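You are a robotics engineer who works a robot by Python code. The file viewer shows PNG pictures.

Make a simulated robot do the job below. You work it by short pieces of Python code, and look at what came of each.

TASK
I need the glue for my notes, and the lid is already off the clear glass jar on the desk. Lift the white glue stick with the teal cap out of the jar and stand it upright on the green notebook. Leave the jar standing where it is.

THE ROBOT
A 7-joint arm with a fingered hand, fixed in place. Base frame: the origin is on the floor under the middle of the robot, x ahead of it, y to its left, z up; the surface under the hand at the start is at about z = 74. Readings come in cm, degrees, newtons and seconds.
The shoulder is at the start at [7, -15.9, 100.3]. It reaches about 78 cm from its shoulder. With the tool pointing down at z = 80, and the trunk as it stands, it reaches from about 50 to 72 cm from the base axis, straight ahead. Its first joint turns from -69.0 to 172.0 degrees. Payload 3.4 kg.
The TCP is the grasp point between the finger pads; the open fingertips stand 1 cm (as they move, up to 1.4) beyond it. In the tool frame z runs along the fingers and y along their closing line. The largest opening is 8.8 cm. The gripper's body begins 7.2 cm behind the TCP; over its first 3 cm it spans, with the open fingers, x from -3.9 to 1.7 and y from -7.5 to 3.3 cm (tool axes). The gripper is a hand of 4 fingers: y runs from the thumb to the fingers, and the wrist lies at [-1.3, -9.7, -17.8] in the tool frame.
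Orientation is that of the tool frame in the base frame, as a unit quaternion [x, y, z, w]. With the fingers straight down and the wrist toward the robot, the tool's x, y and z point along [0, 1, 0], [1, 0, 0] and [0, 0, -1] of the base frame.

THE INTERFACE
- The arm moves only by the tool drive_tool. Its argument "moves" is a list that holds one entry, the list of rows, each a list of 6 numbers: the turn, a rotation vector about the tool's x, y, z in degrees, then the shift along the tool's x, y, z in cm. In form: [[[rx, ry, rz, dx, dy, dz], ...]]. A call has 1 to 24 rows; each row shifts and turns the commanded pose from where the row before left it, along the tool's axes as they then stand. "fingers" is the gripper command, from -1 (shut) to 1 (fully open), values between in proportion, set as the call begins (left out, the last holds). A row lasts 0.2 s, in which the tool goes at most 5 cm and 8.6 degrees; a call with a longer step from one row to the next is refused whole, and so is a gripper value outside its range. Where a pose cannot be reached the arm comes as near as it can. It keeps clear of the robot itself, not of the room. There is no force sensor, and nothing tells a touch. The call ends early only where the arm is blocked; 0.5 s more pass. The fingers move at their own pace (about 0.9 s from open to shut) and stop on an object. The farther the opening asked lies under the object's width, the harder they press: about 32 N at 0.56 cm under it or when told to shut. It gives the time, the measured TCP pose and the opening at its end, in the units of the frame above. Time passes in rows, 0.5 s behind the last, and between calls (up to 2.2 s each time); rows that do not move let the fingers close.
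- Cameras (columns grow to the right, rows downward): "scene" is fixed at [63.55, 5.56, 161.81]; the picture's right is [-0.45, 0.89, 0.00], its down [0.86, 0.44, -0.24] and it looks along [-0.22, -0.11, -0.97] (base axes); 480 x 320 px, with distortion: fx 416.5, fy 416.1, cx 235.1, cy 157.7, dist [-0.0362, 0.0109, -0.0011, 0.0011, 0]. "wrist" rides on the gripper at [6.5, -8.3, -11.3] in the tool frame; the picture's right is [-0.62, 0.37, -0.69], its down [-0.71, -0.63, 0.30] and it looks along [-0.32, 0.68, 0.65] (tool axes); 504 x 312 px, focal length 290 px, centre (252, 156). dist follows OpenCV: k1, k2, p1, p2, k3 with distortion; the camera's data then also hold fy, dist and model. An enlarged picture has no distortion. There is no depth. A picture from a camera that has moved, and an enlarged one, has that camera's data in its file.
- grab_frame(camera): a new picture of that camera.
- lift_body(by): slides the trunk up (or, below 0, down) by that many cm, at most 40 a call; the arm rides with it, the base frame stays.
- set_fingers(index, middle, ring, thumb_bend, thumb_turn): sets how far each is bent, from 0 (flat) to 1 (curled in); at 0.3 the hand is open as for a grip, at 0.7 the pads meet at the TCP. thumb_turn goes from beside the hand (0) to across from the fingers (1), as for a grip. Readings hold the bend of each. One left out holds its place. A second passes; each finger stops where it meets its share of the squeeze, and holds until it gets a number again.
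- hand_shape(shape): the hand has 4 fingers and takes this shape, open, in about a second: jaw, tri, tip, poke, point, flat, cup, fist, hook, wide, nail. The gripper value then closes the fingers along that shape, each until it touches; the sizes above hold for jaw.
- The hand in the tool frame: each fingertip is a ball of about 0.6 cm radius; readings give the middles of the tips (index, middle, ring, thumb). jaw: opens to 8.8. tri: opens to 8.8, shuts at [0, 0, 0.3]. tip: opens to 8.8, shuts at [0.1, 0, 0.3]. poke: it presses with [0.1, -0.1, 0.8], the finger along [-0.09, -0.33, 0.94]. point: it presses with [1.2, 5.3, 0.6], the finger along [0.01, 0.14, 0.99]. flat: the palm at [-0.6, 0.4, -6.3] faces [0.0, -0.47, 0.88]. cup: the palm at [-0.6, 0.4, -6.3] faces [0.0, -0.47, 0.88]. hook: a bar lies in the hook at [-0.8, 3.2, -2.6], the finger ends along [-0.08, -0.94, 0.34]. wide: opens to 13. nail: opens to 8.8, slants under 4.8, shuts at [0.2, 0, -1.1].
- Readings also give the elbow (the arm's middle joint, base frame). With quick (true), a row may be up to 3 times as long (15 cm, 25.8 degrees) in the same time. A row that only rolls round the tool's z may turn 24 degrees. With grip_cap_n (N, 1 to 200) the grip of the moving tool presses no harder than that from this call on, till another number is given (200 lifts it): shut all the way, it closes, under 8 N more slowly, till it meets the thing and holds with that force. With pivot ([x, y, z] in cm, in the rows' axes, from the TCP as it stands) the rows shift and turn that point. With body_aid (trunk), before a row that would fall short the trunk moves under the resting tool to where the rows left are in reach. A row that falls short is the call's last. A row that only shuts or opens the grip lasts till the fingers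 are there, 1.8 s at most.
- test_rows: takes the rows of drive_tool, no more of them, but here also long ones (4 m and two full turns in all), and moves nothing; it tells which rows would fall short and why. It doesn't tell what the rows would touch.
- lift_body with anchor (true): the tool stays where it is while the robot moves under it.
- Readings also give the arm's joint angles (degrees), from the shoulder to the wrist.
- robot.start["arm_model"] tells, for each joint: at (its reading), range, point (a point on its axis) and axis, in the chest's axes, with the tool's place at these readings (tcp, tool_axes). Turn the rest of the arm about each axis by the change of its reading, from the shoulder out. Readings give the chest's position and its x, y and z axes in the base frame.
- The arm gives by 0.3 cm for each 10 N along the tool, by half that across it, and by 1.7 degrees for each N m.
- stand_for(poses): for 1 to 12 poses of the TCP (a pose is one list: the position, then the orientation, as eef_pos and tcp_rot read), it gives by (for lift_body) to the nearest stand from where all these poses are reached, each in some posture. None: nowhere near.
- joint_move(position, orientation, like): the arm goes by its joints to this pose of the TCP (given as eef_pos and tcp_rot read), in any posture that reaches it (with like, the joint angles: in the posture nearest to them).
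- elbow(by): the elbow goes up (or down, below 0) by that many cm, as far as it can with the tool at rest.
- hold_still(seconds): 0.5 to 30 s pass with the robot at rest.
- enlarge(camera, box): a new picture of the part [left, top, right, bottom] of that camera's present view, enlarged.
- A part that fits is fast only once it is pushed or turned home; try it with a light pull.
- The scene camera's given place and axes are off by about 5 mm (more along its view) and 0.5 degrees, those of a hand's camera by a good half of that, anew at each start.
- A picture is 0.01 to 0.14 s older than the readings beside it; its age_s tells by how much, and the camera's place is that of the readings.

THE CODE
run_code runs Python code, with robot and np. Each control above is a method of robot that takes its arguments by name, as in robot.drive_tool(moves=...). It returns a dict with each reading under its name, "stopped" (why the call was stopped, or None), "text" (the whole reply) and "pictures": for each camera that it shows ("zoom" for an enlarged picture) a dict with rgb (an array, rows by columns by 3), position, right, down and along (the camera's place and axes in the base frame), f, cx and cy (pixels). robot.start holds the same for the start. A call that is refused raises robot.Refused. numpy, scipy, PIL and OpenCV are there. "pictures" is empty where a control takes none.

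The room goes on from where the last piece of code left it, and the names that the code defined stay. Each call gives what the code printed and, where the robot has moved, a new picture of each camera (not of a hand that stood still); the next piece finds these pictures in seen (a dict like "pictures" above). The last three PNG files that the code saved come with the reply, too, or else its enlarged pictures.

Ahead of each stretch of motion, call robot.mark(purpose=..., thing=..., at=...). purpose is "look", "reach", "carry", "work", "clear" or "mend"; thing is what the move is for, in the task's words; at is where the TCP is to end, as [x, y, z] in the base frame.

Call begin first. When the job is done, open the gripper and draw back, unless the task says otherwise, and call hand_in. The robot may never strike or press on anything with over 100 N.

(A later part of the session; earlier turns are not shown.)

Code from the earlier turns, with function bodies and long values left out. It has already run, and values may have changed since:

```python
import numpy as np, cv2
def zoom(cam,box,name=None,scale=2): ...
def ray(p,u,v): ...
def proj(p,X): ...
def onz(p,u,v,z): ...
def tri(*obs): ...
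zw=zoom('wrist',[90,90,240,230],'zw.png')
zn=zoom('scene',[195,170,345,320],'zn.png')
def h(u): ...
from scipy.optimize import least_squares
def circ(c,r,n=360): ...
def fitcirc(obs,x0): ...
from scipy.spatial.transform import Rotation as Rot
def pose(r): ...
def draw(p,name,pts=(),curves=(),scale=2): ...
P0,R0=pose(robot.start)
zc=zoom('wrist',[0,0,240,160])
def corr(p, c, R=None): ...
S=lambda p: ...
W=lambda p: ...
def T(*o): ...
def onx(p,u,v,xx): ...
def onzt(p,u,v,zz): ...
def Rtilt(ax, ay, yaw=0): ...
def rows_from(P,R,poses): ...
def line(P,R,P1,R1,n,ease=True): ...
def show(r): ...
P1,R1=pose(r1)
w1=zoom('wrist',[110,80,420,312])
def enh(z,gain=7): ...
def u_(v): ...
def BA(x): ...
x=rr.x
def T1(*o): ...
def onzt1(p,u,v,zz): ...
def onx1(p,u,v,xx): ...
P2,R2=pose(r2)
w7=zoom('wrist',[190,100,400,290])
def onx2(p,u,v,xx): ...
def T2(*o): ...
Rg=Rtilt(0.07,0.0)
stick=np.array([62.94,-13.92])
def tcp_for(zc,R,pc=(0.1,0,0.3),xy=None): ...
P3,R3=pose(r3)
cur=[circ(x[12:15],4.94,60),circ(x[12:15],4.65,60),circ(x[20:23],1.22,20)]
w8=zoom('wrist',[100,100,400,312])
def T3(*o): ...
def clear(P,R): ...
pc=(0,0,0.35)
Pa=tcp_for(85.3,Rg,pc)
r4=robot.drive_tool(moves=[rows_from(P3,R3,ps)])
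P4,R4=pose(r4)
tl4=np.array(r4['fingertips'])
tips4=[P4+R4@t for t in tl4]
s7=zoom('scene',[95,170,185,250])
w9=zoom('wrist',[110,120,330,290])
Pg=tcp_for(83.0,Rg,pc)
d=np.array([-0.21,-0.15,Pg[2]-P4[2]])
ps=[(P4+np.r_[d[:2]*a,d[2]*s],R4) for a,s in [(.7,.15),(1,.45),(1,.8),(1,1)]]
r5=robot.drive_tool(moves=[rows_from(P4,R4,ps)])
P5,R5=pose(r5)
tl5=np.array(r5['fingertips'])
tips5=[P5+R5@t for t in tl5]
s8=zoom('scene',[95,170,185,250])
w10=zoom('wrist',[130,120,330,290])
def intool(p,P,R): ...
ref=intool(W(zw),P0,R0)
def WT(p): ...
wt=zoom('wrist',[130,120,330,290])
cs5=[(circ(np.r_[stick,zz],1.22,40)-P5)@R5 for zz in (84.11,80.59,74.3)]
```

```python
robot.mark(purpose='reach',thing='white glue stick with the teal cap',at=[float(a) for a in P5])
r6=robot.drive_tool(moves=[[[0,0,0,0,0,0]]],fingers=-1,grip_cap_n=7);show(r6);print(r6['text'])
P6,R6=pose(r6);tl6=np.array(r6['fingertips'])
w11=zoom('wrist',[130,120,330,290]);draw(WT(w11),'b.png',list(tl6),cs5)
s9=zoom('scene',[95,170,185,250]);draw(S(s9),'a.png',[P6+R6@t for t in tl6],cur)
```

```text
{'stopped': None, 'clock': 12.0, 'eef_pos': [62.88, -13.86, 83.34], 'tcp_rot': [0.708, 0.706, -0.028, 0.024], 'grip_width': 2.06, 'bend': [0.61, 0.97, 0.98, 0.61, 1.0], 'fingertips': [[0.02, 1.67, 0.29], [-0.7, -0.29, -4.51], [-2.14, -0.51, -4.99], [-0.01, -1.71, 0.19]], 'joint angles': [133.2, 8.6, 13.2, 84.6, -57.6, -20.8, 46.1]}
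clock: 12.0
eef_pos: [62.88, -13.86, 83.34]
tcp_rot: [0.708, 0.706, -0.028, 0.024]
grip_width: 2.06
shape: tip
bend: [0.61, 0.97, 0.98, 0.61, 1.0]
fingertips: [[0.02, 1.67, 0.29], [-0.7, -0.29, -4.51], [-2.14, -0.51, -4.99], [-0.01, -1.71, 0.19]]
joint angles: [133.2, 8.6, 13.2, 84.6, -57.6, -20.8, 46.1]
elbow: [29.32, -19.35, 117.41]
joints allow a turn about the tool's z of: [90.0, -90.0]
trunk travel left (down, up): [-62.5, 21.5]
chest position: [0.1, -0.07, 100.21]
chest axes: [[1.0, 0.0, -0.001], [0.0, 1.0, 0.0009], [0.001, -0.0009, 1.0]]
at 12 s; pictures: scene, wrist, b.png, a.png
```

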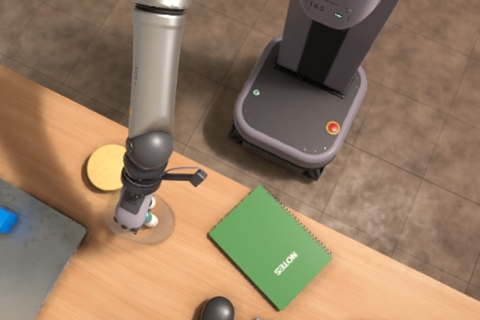

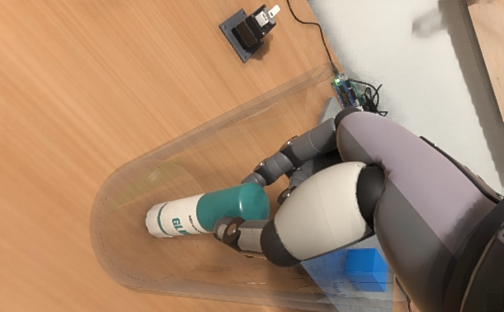

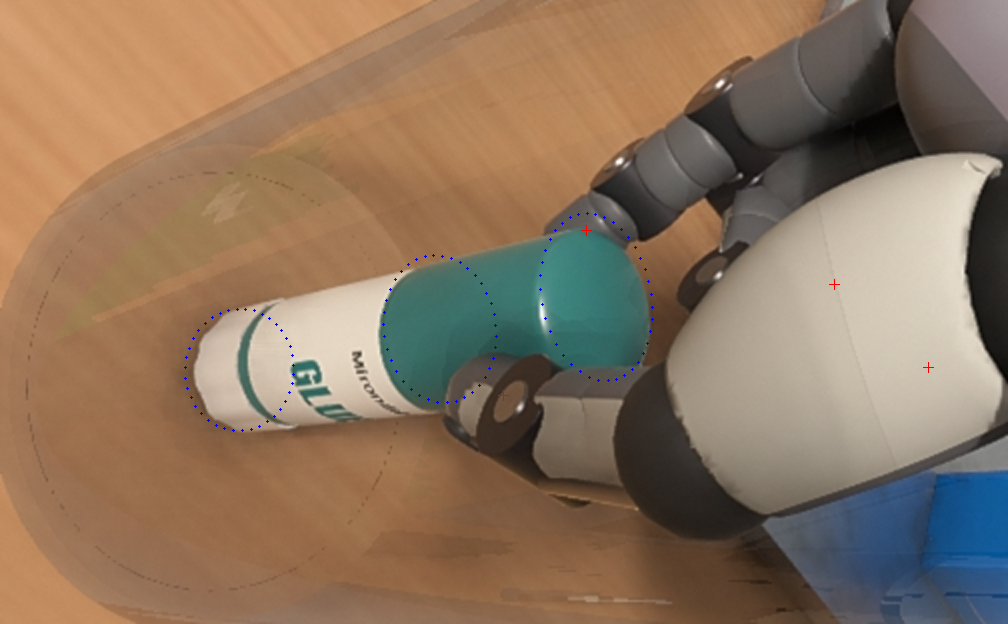

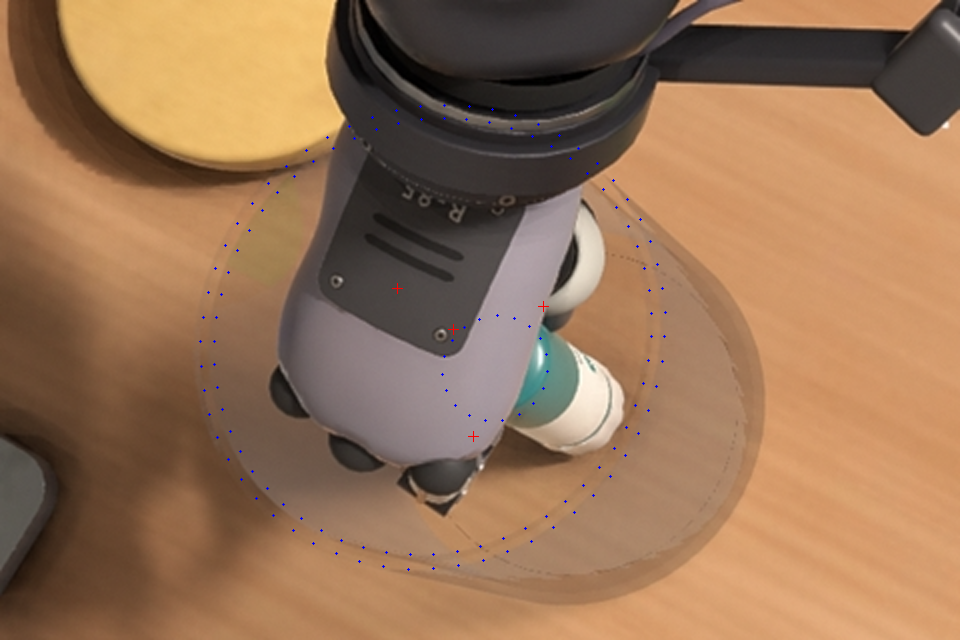

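```python
Pl=P6+[0.02,0,18.6]
robot.mark(purpose='carry',thing='white glue stick with the teal cap',at=[float(a) for a in Pl])
dz=np.cumsum([.4,.8,1.2,1.5,1.8,2.1,2.4,2.6,2.4,1.8,1.1,.5]);dz*=18.6/dz[-1]
r7=robot.drive_tool(moves=[rows_from(P6,R6,[(P6+[0,0,z],R6) for z in dz])]);show(r7)
P7,R7=pose(r7);tl7=np.array(r7['fingertips'])
w12=zoom('wrist',[130,150,300,280]);draw(WT(w12),'b.png',list(tl7),cs5)
s10=zoom('scene',[70,170,190,260]);draw(S(s10),'a.png',[P7+R7@t for t in tl7],cur+[c@R7.T+P7 for c in cs5])
```

```text
{'stopped': None, 'clock': 14.9, 'eef_pos': [62.74, -13.98, 102.03], 'tcp_rot': [0.708, 0.706, -0.028, 0.024], 'grip_width': 2.0, 'bend': [0.61, 1.0, 1.0, 0.61, 1.0], 'fingertips': [[0.02, 1.67, 0.29], [-0.71, -0.24, -4.91], [-2.08, -0.37, -5.54], [-0.05, -1.65, 0.31]], 'joint angles': [144.5, 15.5, 27.2, 69.9, -46.5, -50.2, 25.4]}
at 15 s; pictures: scene, wrist, b.png, a.png
```

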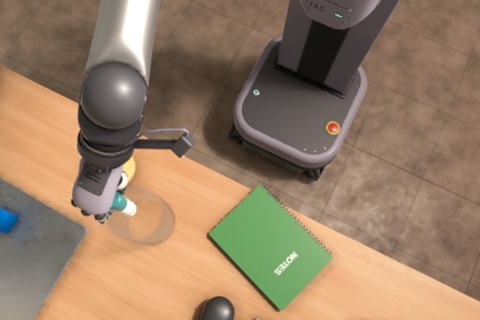

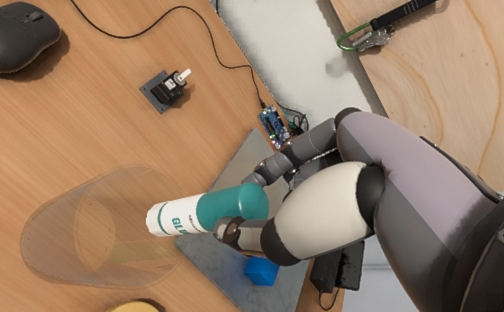

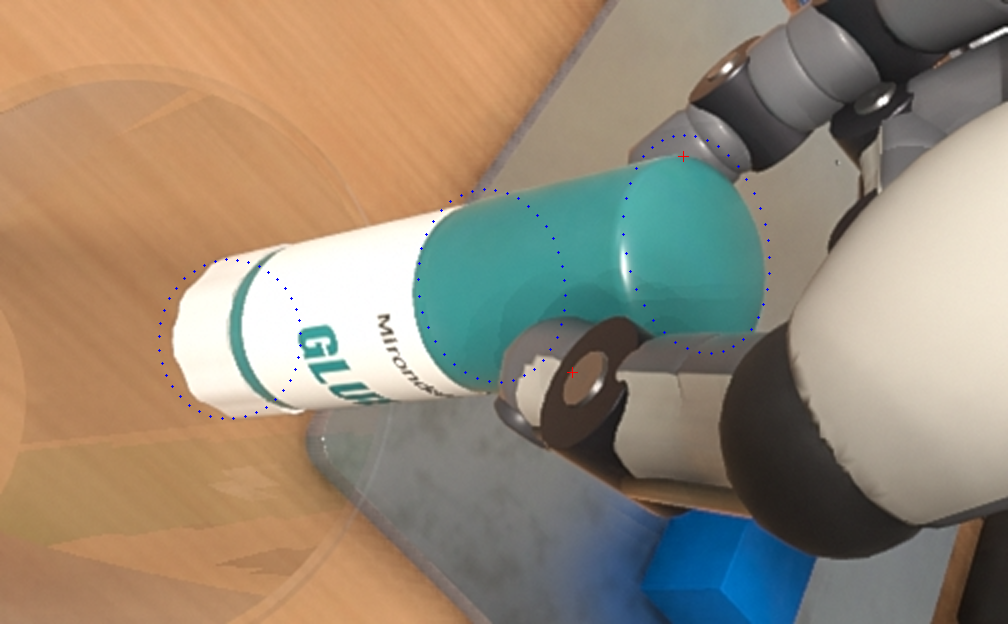

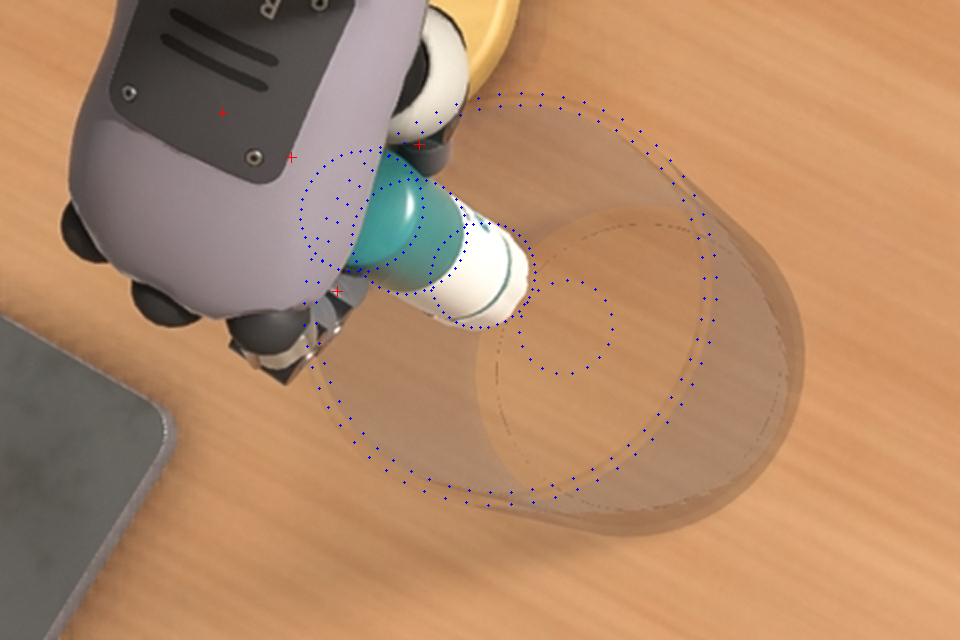

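```python
ST=intool(S(s10),P7,R7)
def fitstick(sil,rings,x0=(0,0,0.07,0,9,2.8,1.22)):
    def res(y):
        a=np.array([y[0],y[1],0]);d=u_([y[2],y[3],1]);out=[]
        for p,pts in sil:
            for u,v in pts:
                o,e=ray(p,h(u),h(v));n=u_(np.cross(e,d));out.append(abs((o-a)@n)-y[6])
        for j,rad,p,pts in rings:
            c=a+d*y[j]
            for u,v in pts:
                o,e=ray(p,h(u),h(v));X=o+e*((c-o)@d)/(e@d);out.append(np.linalg.norm(X-c)-(y[6]-rad))
        return out
    r=least_squares(res,x0);return r.x,r.fun
y,f=fitstick([(WT(w12),[(350,230),(460,205),(560,181),(650,159),(330,408),(400,402),(485,393)]),(ST,[(400,157),(460,197),(500,225),(375,280),(430,314)])],
 [(5,0,WT(w12),[(416,290),(425,245),(455,208),(440,355),(480,391)]),(5,0,ST,[(464,230),(450,272),(410,292)]),(4,0.05,WT(w12),[(173,335),(182,297),(190,395),(230,418)]),(4,0.05,ST,[(529,275),(517,310),(485,327)])])
print(np.round(y,3).tolist(),f)
dst=u_([y[2],y[3],1]);foot=np.array([y[0],y[1],0])+dst*y[4]
print('axis in base',np.round(R7@dst,3).tolist(),'foot',P7+R7@foot,'foot at grip',P6+R6@foot)
Rp=Rtilt(y[2],y[3],yaw=10)
goal=np.array([57.0,9.0,75.25])
Pp=goal-Rp@foot;print(Pp,Rp@dst)
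# arc: level until past the rim, then down to 2 cm over the cover
Pn=Pp+[0,0,2.0]
rv=Rot.from_matrix(R7.T@Rp).as_rotvec();N=14;ps=[]
B=[P7,P7+(Pn-P7)*[.6,.6,0]+[0,0,.5],np.r_[Pn[:2],P7[2]-2],Pn]
tt=np.linspace(0,1,400);bz=np.array([(1-t)**3*B[0]+3*(1-t)**2*t*B[1]+3*(1-t)*t*t*B[2]+t**3*B[3] for t in tt])
L=np.r_[0,np.cumsum(np.linalg.norm(np.diff(bz,axis=0),axis=1))]
for i in range(1,N+1):
    s=i/N;s=.15*s+.85*(3*s*s-2*s**3);k=min(399,np.searchsorted(L,s*L[-1]-1e-9))
    ps.append((bz[k],R7@Rot.from_rotvec(rv*s).as_matrix()))
for P,R in ps:
    F=P+R@foot;print(F,round(float(np.hypot(*(F[:2]-x[12:14]))),1))
carry=rows_from(P7,R7,ps)
print(robot.test_rows(moves=[carry+rows_from(Pn,Rp,[(Pp,Rp)])])['text'])
```

```text
[-0.22, -0.029, 0.086, 0.022, 9.016, 2.906, 1.233] [-0.02 -0.03 -0.03 -0.02 -0.01  0.   -0.01 -0.02  0.01  0.   -0.07  0.02  0.01  0.   -0.01 -0.06  0.01 -0.    0.07  0.04 -0.05 -0.02  0.02  0.06
  0.01  0.07  0.03]
axis in base [0.016, 0.012, -1.0] foot [ 62.86 -14.09  93.03] foot at grip [ 63.   -13.97  74.34]
[56.99  9.22 84.25] [ 0. -0. -1.]
[ 62.65 -13.26  93.06] 0.6
[ 62.29 -11.84  93.09] 2.1
[61.77 -9.77 93.08] 4.2
[61.13 -7.24 92.97] 6.9
[60.4  -4.35 92.68] 9.8
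[59.62 -1.24 92.05] 13.0
[58.84  1.83 90.94] 16.2
[58.15  4.56 89.19] 19.0
[57.61  6.68 86.79] 21.2
[57.28  8.   84.1 ] 22.6
[57.1   8.65 81.58] 23.2
[57.03  8.92 79.52] 23.5
[57.    8.99 77.97] 23.6
[57.    9.   77.25] 23.6
every row is in reach
fingertips at the last pose, as now bent (base frame): [[58.6, 9.6, 83.9], [56.9, 9.0, 89.2], [57.0, 7.6, 89.9], [55.3, 9.0, 84.0]]
at 15 s; pictures: scene, wrist
```

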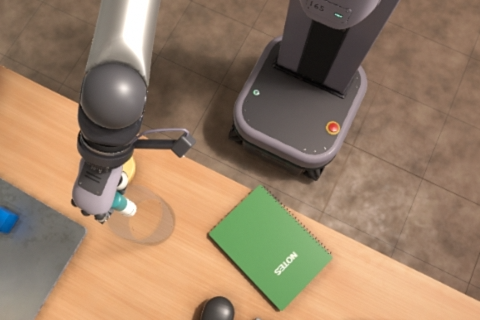

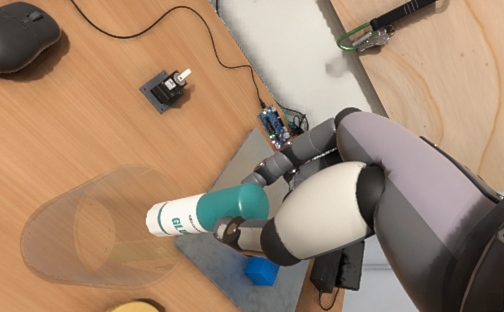

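```python
zn2=zoom('scene',[255,235,315,290],'c.png')
robot.mark(purpose='carry',thing='white glue stick with the teal cap',at=[float(a) for a in Pp])
r8=robot.drive_tool(moves=[carry]);show(r8)
P8,R8=pose(r8);tl8=np.array(r8['fingertips'])
def ringt(zz,rad=1.23,n=40):
    e1=u_(np.cross(dst,[0,1,0]));e2=np.cross(dst,e1);t=np.linspace(0,2*np.pi,n)[:,None]
    return np.array([y[0],y[1],0])+dst*zz+rad*(np.cos(t)*e1+np.sin(t)*e2)
rings=[ringt(y[5]),ringt(y[4],1.18),ringt(-0.7)]
w13=zoom('wrist',[130,150,300,280]);draw(WT(w13),'b.png',list(tl8),rings)
w14=zoom('wrist',[0,0,504,312]);draw(w14,'a.png')
print(P8+R8@foot,R8@dst)
```

```text
{'stopped': None, 'clock': 18.2, 'eef_pos': [56.97, 9.45, 86.32], 'tcp_rot': [0.642, 0.766, -0.033, 0.025], 'grip_width': 2.01, 'bend': [0.61, 1.0, 1.0, 0.61, 1.0], 'fingertips': [[0.02, 1.67, 0.29], [-0.71, -0.24, -4.91], [-2.08, -0.37, -5.54], [-0.02, -1.63, 0.11]], 'joint angles': [137.8, -14.8, 29.2, 80.9, -50.9, -31.0, 55.8]}
[57.    9.28 77.32] [ 0.    0.01 -1.  ]
at 18 s; pictures: scene, wrist, c.png, b.png, a.png
```

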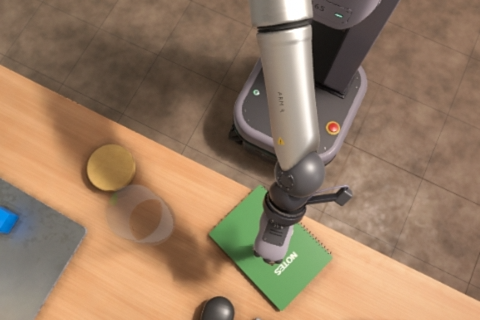

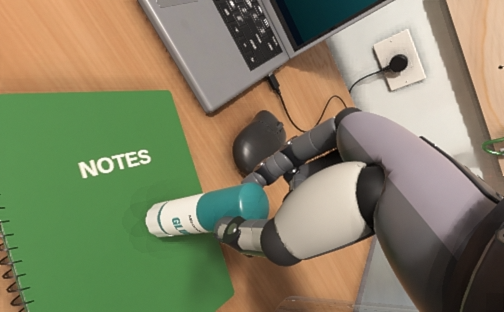

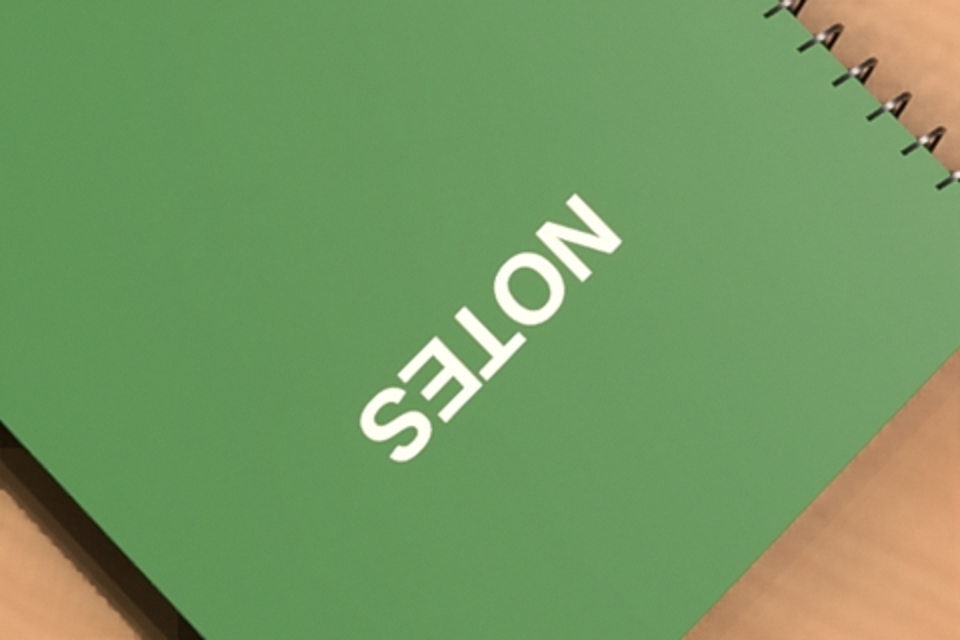

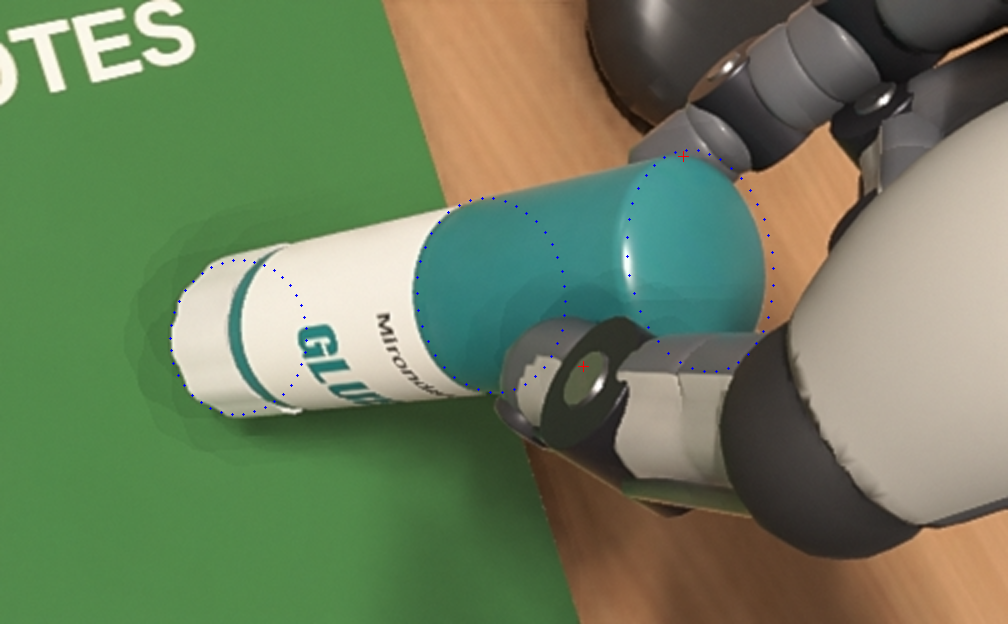

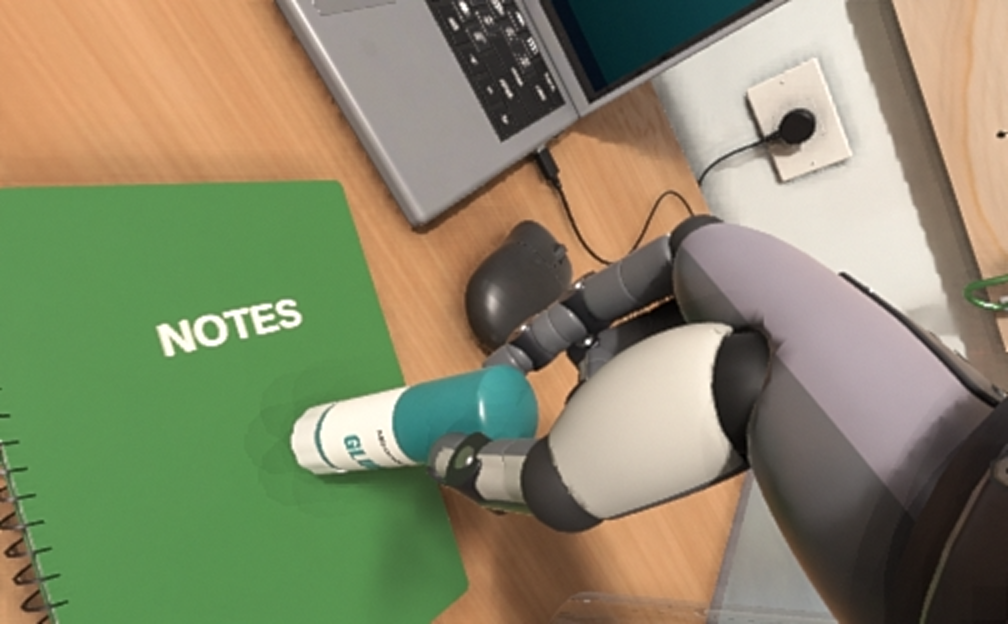

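```python
w15=zoom('wrist',[70,135,165,190],'a.png')
def inbase(q,P,R):
    p=dict(q);p['position']=P+R@q['position']
    for k in('right','down','along'): p[k]=R@q[k]
    return p
# align the lettering of both views on a level plane, for a range of heights
def white(z):
    g=z['rgb'].astype(np.float32);return np.clip((g[...,0]-110)/110,0,1)
gx,gy=np.meshgrid(np.arange(54,64,0.02),np.arange(11,19,0.02))
def warp(p,z):
    uv=proj(p,np.c_[gx.ravel(),gy.ravel(),np.full(gx.size,z)]).astype(np.float32)
    return cv2.remap(white(p),uv[:,0].reshape(gx.shape),uv[:,1].reshape(gx.shape),cv2.INTER_LINEAR)
def mom(a):
    a=a*(a>0.3);m=a.sum();cx=(a*gx).sum()/m;cy=(a*gy).sum()/m
    return np.array([cx,cy,np.sqrt((a*((gx-cx)**2+(gy-cy)**2)).sum()/m)])
A=inbase(WT(w15),P8,R8)
for z in (74.8,75.0,75.2,75.4,75.6):
    print(z,np.round(mom(warp(S(zn2),z)),3).tolist(),np.round(mom(warp(A,z)),3).tolist(),np.round(mom(warp(W(w15),z)),3).tolist())
A14=inbase(WT(w14),P8,R8)
print(tri((S(zn),h(219),h(271)),(A14,h(469),h(587))),tri((S(zn),h(527),h(601)),(A14,h(341),h(180))))
print(tri((W(zc),h(192),h(517)),(A14,h(469),h(587))))
```

```text
74.8 [58.005, 14.373, 1.723] [58.237, 14.392, 1.729] [58.331, 14.361, 1.736]
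75.0 [58.016, 14.352, 1.718] [58.135, 14.401, 1.714] [58.23, 14.369, 1.721]
75.2 [58.027, 14.331, 1.714] [58.034, 14.41, 1.698] [58.128, 14.377, 1.705]
75.4 [58.04, 14.31, 1.71] [57.932, 14.419, 1.683] [58.026, 14.385, 1.69]
75.6 [58.051, 14.289, 1.706] [57.83, 14.427, 1.667] [57.924, 14.394, 1.675]
(array([59.95, -2.17, 74.9 ]), [0.10848243772520921, 0.10848243772522743]) (array([66.72, 17.5 , 75.07]), [0.11498734874966669, 0.1149873487496714])
(array([59.99, -2.08, 74.91]), [0.024513681187860913, 0.024513681187875162])
at 18 s; pictures: a.png
```

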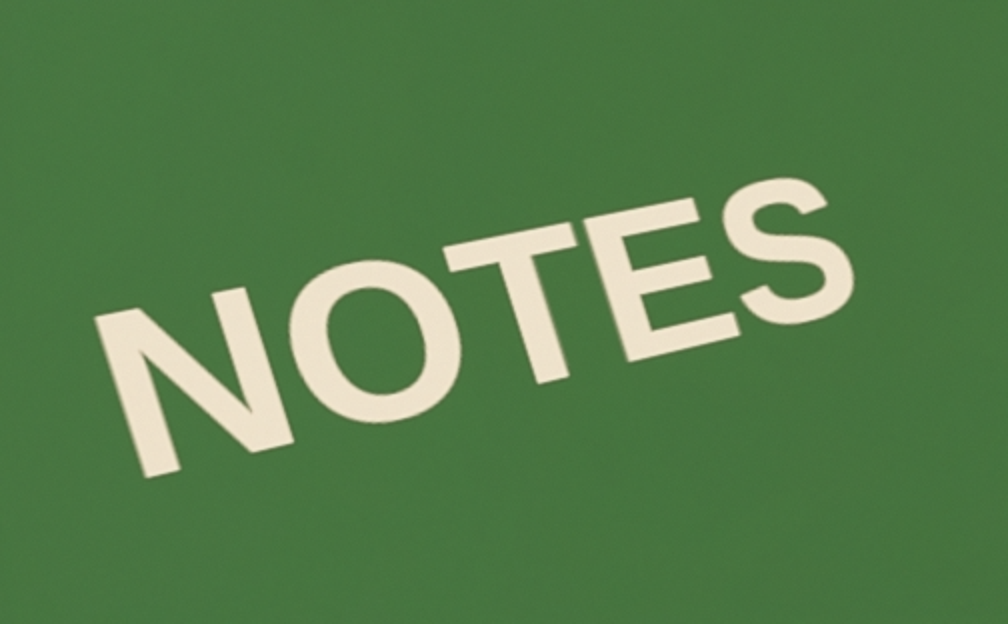

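```python
F8=P8+R8@foot
Pd=np.r_[F8[:2],75.0]-Rp@foot
robot.mark(purpose='carry',thing='white glue stick with the teal cap',at=[float(a) for a in Pd])
rv=Rot.from_matrix(R8.T@Rp).as_rotvec();ps=[]
for s,a in [(.25,.5),(.55,1),(.78,1),(.92,1),(1,1)]:
    R=R8@Rot.from_rotvec(rv*a).as_matrix();ps.append((np.r_[F8[:2],F8[2]+(75.0-F8[2])*s]-R@foot,R))
r9=robot.drive_tool(moves=[rows_from(P8,R8,ps)]);show(r9)
P9,R9=pose(r9);tl9=np.array(r9['fingertips'])
print(Pd,P9+R9@foot,np.round(R9@dst,3).tolist())
w16=zoom('wrist',[130,150,300,280]);draw(WT(w16),'b.png',list(tl9),rings)
w17=zoom('wrist',[125,190,205,250],'a.png')
```

```text
{'stopped': None, 'clock': 19.6, 'eef_pos': [56.95, 9.31, 84.09], 'tcp_rot': [0.642, 0.765, -0.033, 0.029], 'grip_width': 2.02, 'bend': [0.61, 1.0, 1.0, 0.61, 1.0], 'fingertips': [[0.02, 1.67, 0.29], [-0.71, -0.24, -4.91], [-2.09, -0.24, -5.55], [-0.13, -1.64, 0.21]], 'joint angles': [135.4, -16.0, 28.1, 81.0, -54.6, -29.2, 59.9]}
[56.99  9.5  84.  ] [57.04  9.09 75.09] [0.008, 0.0, -1.0]
at 20 s; pictures: scene, wrist, b.png, a.png
```

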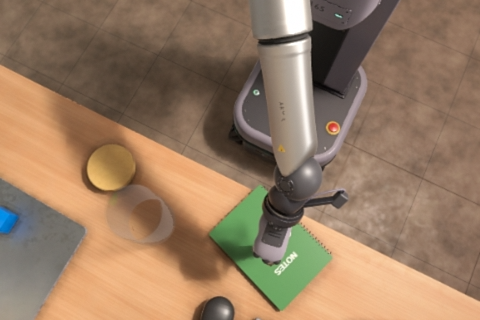

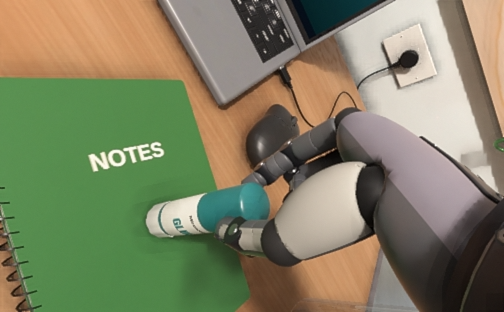

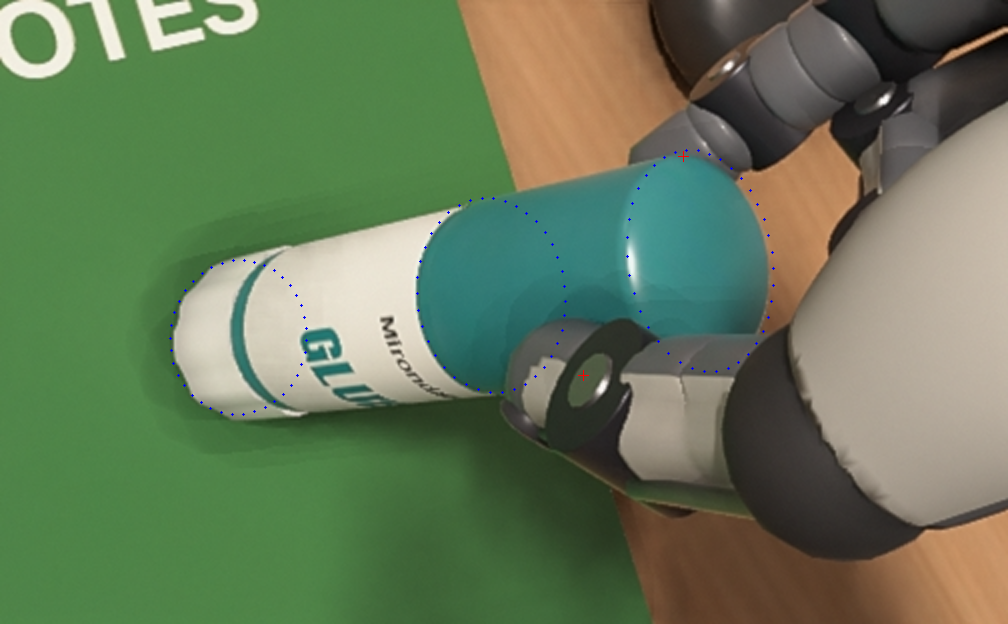

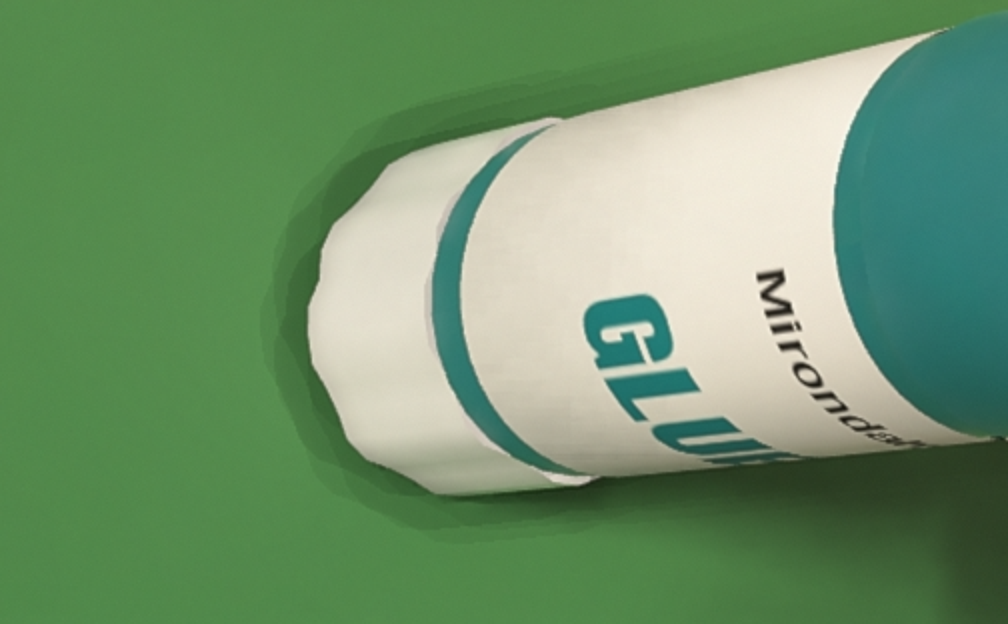

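```python
Pe=P9+[-5,-1,13]
robot.mark(purpose='clear',thing='white glue stick with the teal cap',at=[float(a) for a in Pe])
offs=[(0,0,0),(0,0,0),(0,0,.6),(0,0,2),(0,0,4),(-.5,-.1,6.5),(-1.6,-.3,9),(-3.1,-.6,11.1),(-4.4,-.9,12.4),(-5,-1,13)]
r10=robot.drive_tool(moves=[rows_from(P9,R9,[(P9+np.array(o),R9) for o in offs])],fingers=1);show(r10)
P10,R10=pose(r10)
Fs=P9+R9@foot
fin=[circ(np.r_[Fs[:2],zz],1.22,30) for zz in (75.1,81.2,84.85)]
s11=zoom('scene',[80,130,350,320]);draw(S(s11),'a.png',[],cur[:2]+fin+[np.array([[59.99,-2.2,75.1],[66.75,17.45,75.1]])])
w18=zoom('wrist',[0,60,320,260]);draw(inbase(WT(w18),P10,R10),'b.png',[],fin)
```

```text
{'stopped': None, 'clock': 26.9, 'eef_pos': [51.98, 8.35, 97.02], 'tcp_rot': [0.641, 0.766, -0.037, 0.027], 'grip_width': 7.4, 'bend': [0.32, 0.93, 0.95, 0.36, 0.98], 'fingertips': [[0.05, 4.92, 0.18], [-0.64, -0.27, -4.02], [-2.07, -0.67, -4.74], [0.06, -5.06, 0.11]], 'joint angles': [152.2, -4.9, 39.4, 88.4, -48.4, -43.5, 51.4]}
at 29 s; pictures: scene, wrist, a.png, b.png
```

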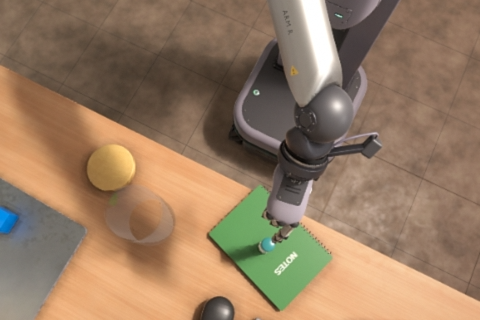

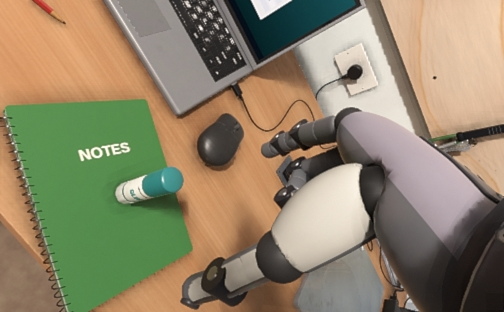

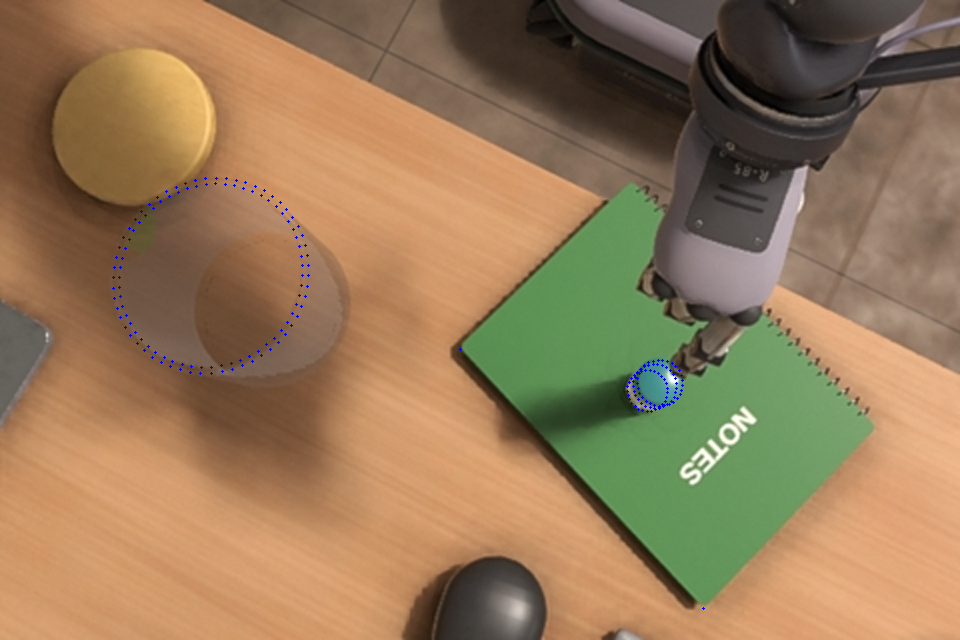

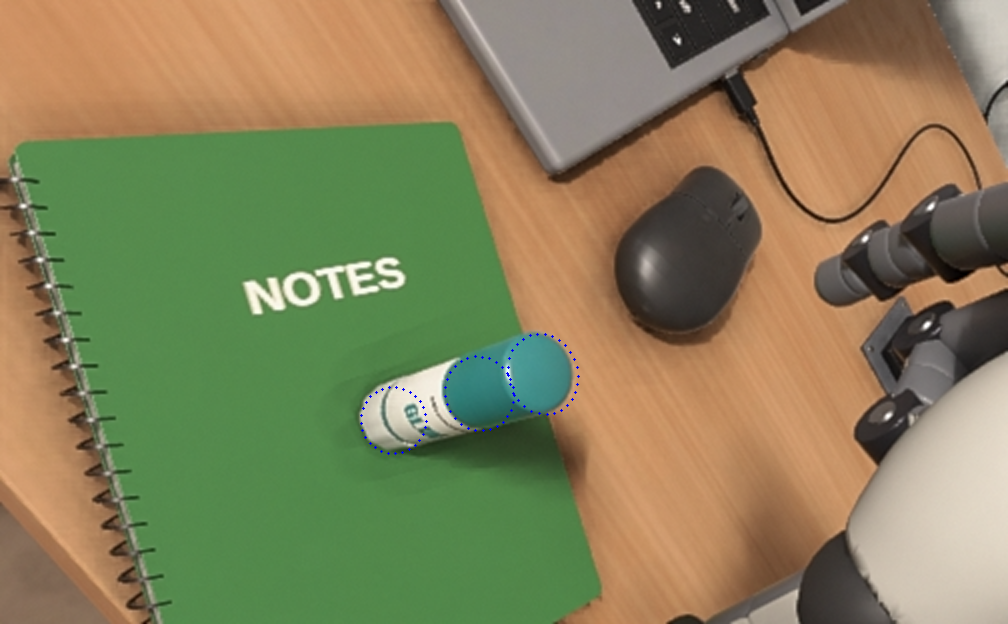

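```python
print(r10['text'])
a=zoom('wrist',[100,155,200,217])
r=robot.hold_still(seconds=1)
b=zoom('wrist',[100,155,200,217],'b.png')
def cen(z):
    g=z['rgb'].astype(int);m=(g[...,2]>g[...,0]+40)&(g[...,1]>g[...,0]+40);v,u=np.nonzero(m);return u.mean(),v.mean(),m.sum()
print(cen(a),cen(b),r['clock'])
```

```text
clock: 26.9
eef_pos: [51.98, 8.35, 97.02]
tcp_rot: [0.641, 0.766, -0.037, 0.027]
grip_width: 7.4
shape: tip
bend: [0.32, 0.93, 0.95, 0.36, 0.98]
fingertips: [[0.05, 4.92, 0.18], [-0.64, -0.27, -4.02], [-2.07, -0.67, -4.74], [0.06, -5.06, 0.11]]
joint angles: [152.2, -4.9, 39.4, 88.4, -48.4, -43.5, 51.4]
elbow: [21.97, -11.6, 123.52]
joints allow a turn about the tool's z of: [20.0, -110.0]
trunk travel left (down, up): [-62.5, 21.5]
chest position: [-0.04, -0.02, 100.02]
chest axes: [[1.0, 0.0, -0.0004], [0.0, 1.0, 0.0004], [0.0004, -0.0004, 1.0]]
(np.float64(310.3992237805416), np.float64(135.43366851900856), np.int64(22674)) (np.float64(310.5306645457759), np.float64(135.29674796747966), np.int64(22632)) 32.1
at 33 s; pictures: scene, wrist, b.png
```

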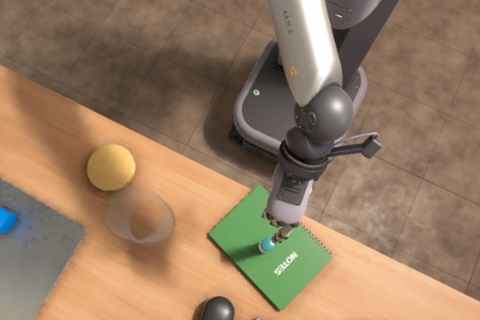

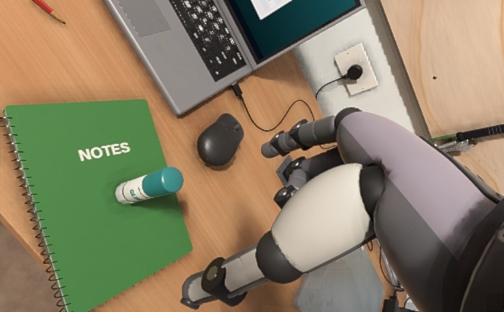

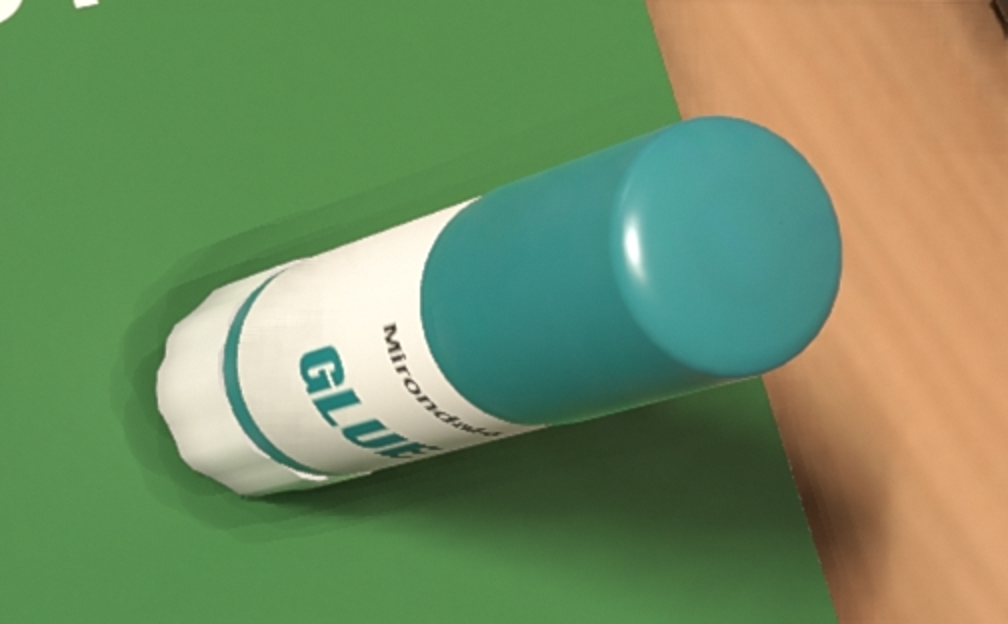

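Request:
hand_in()

```text
Handed in.
```

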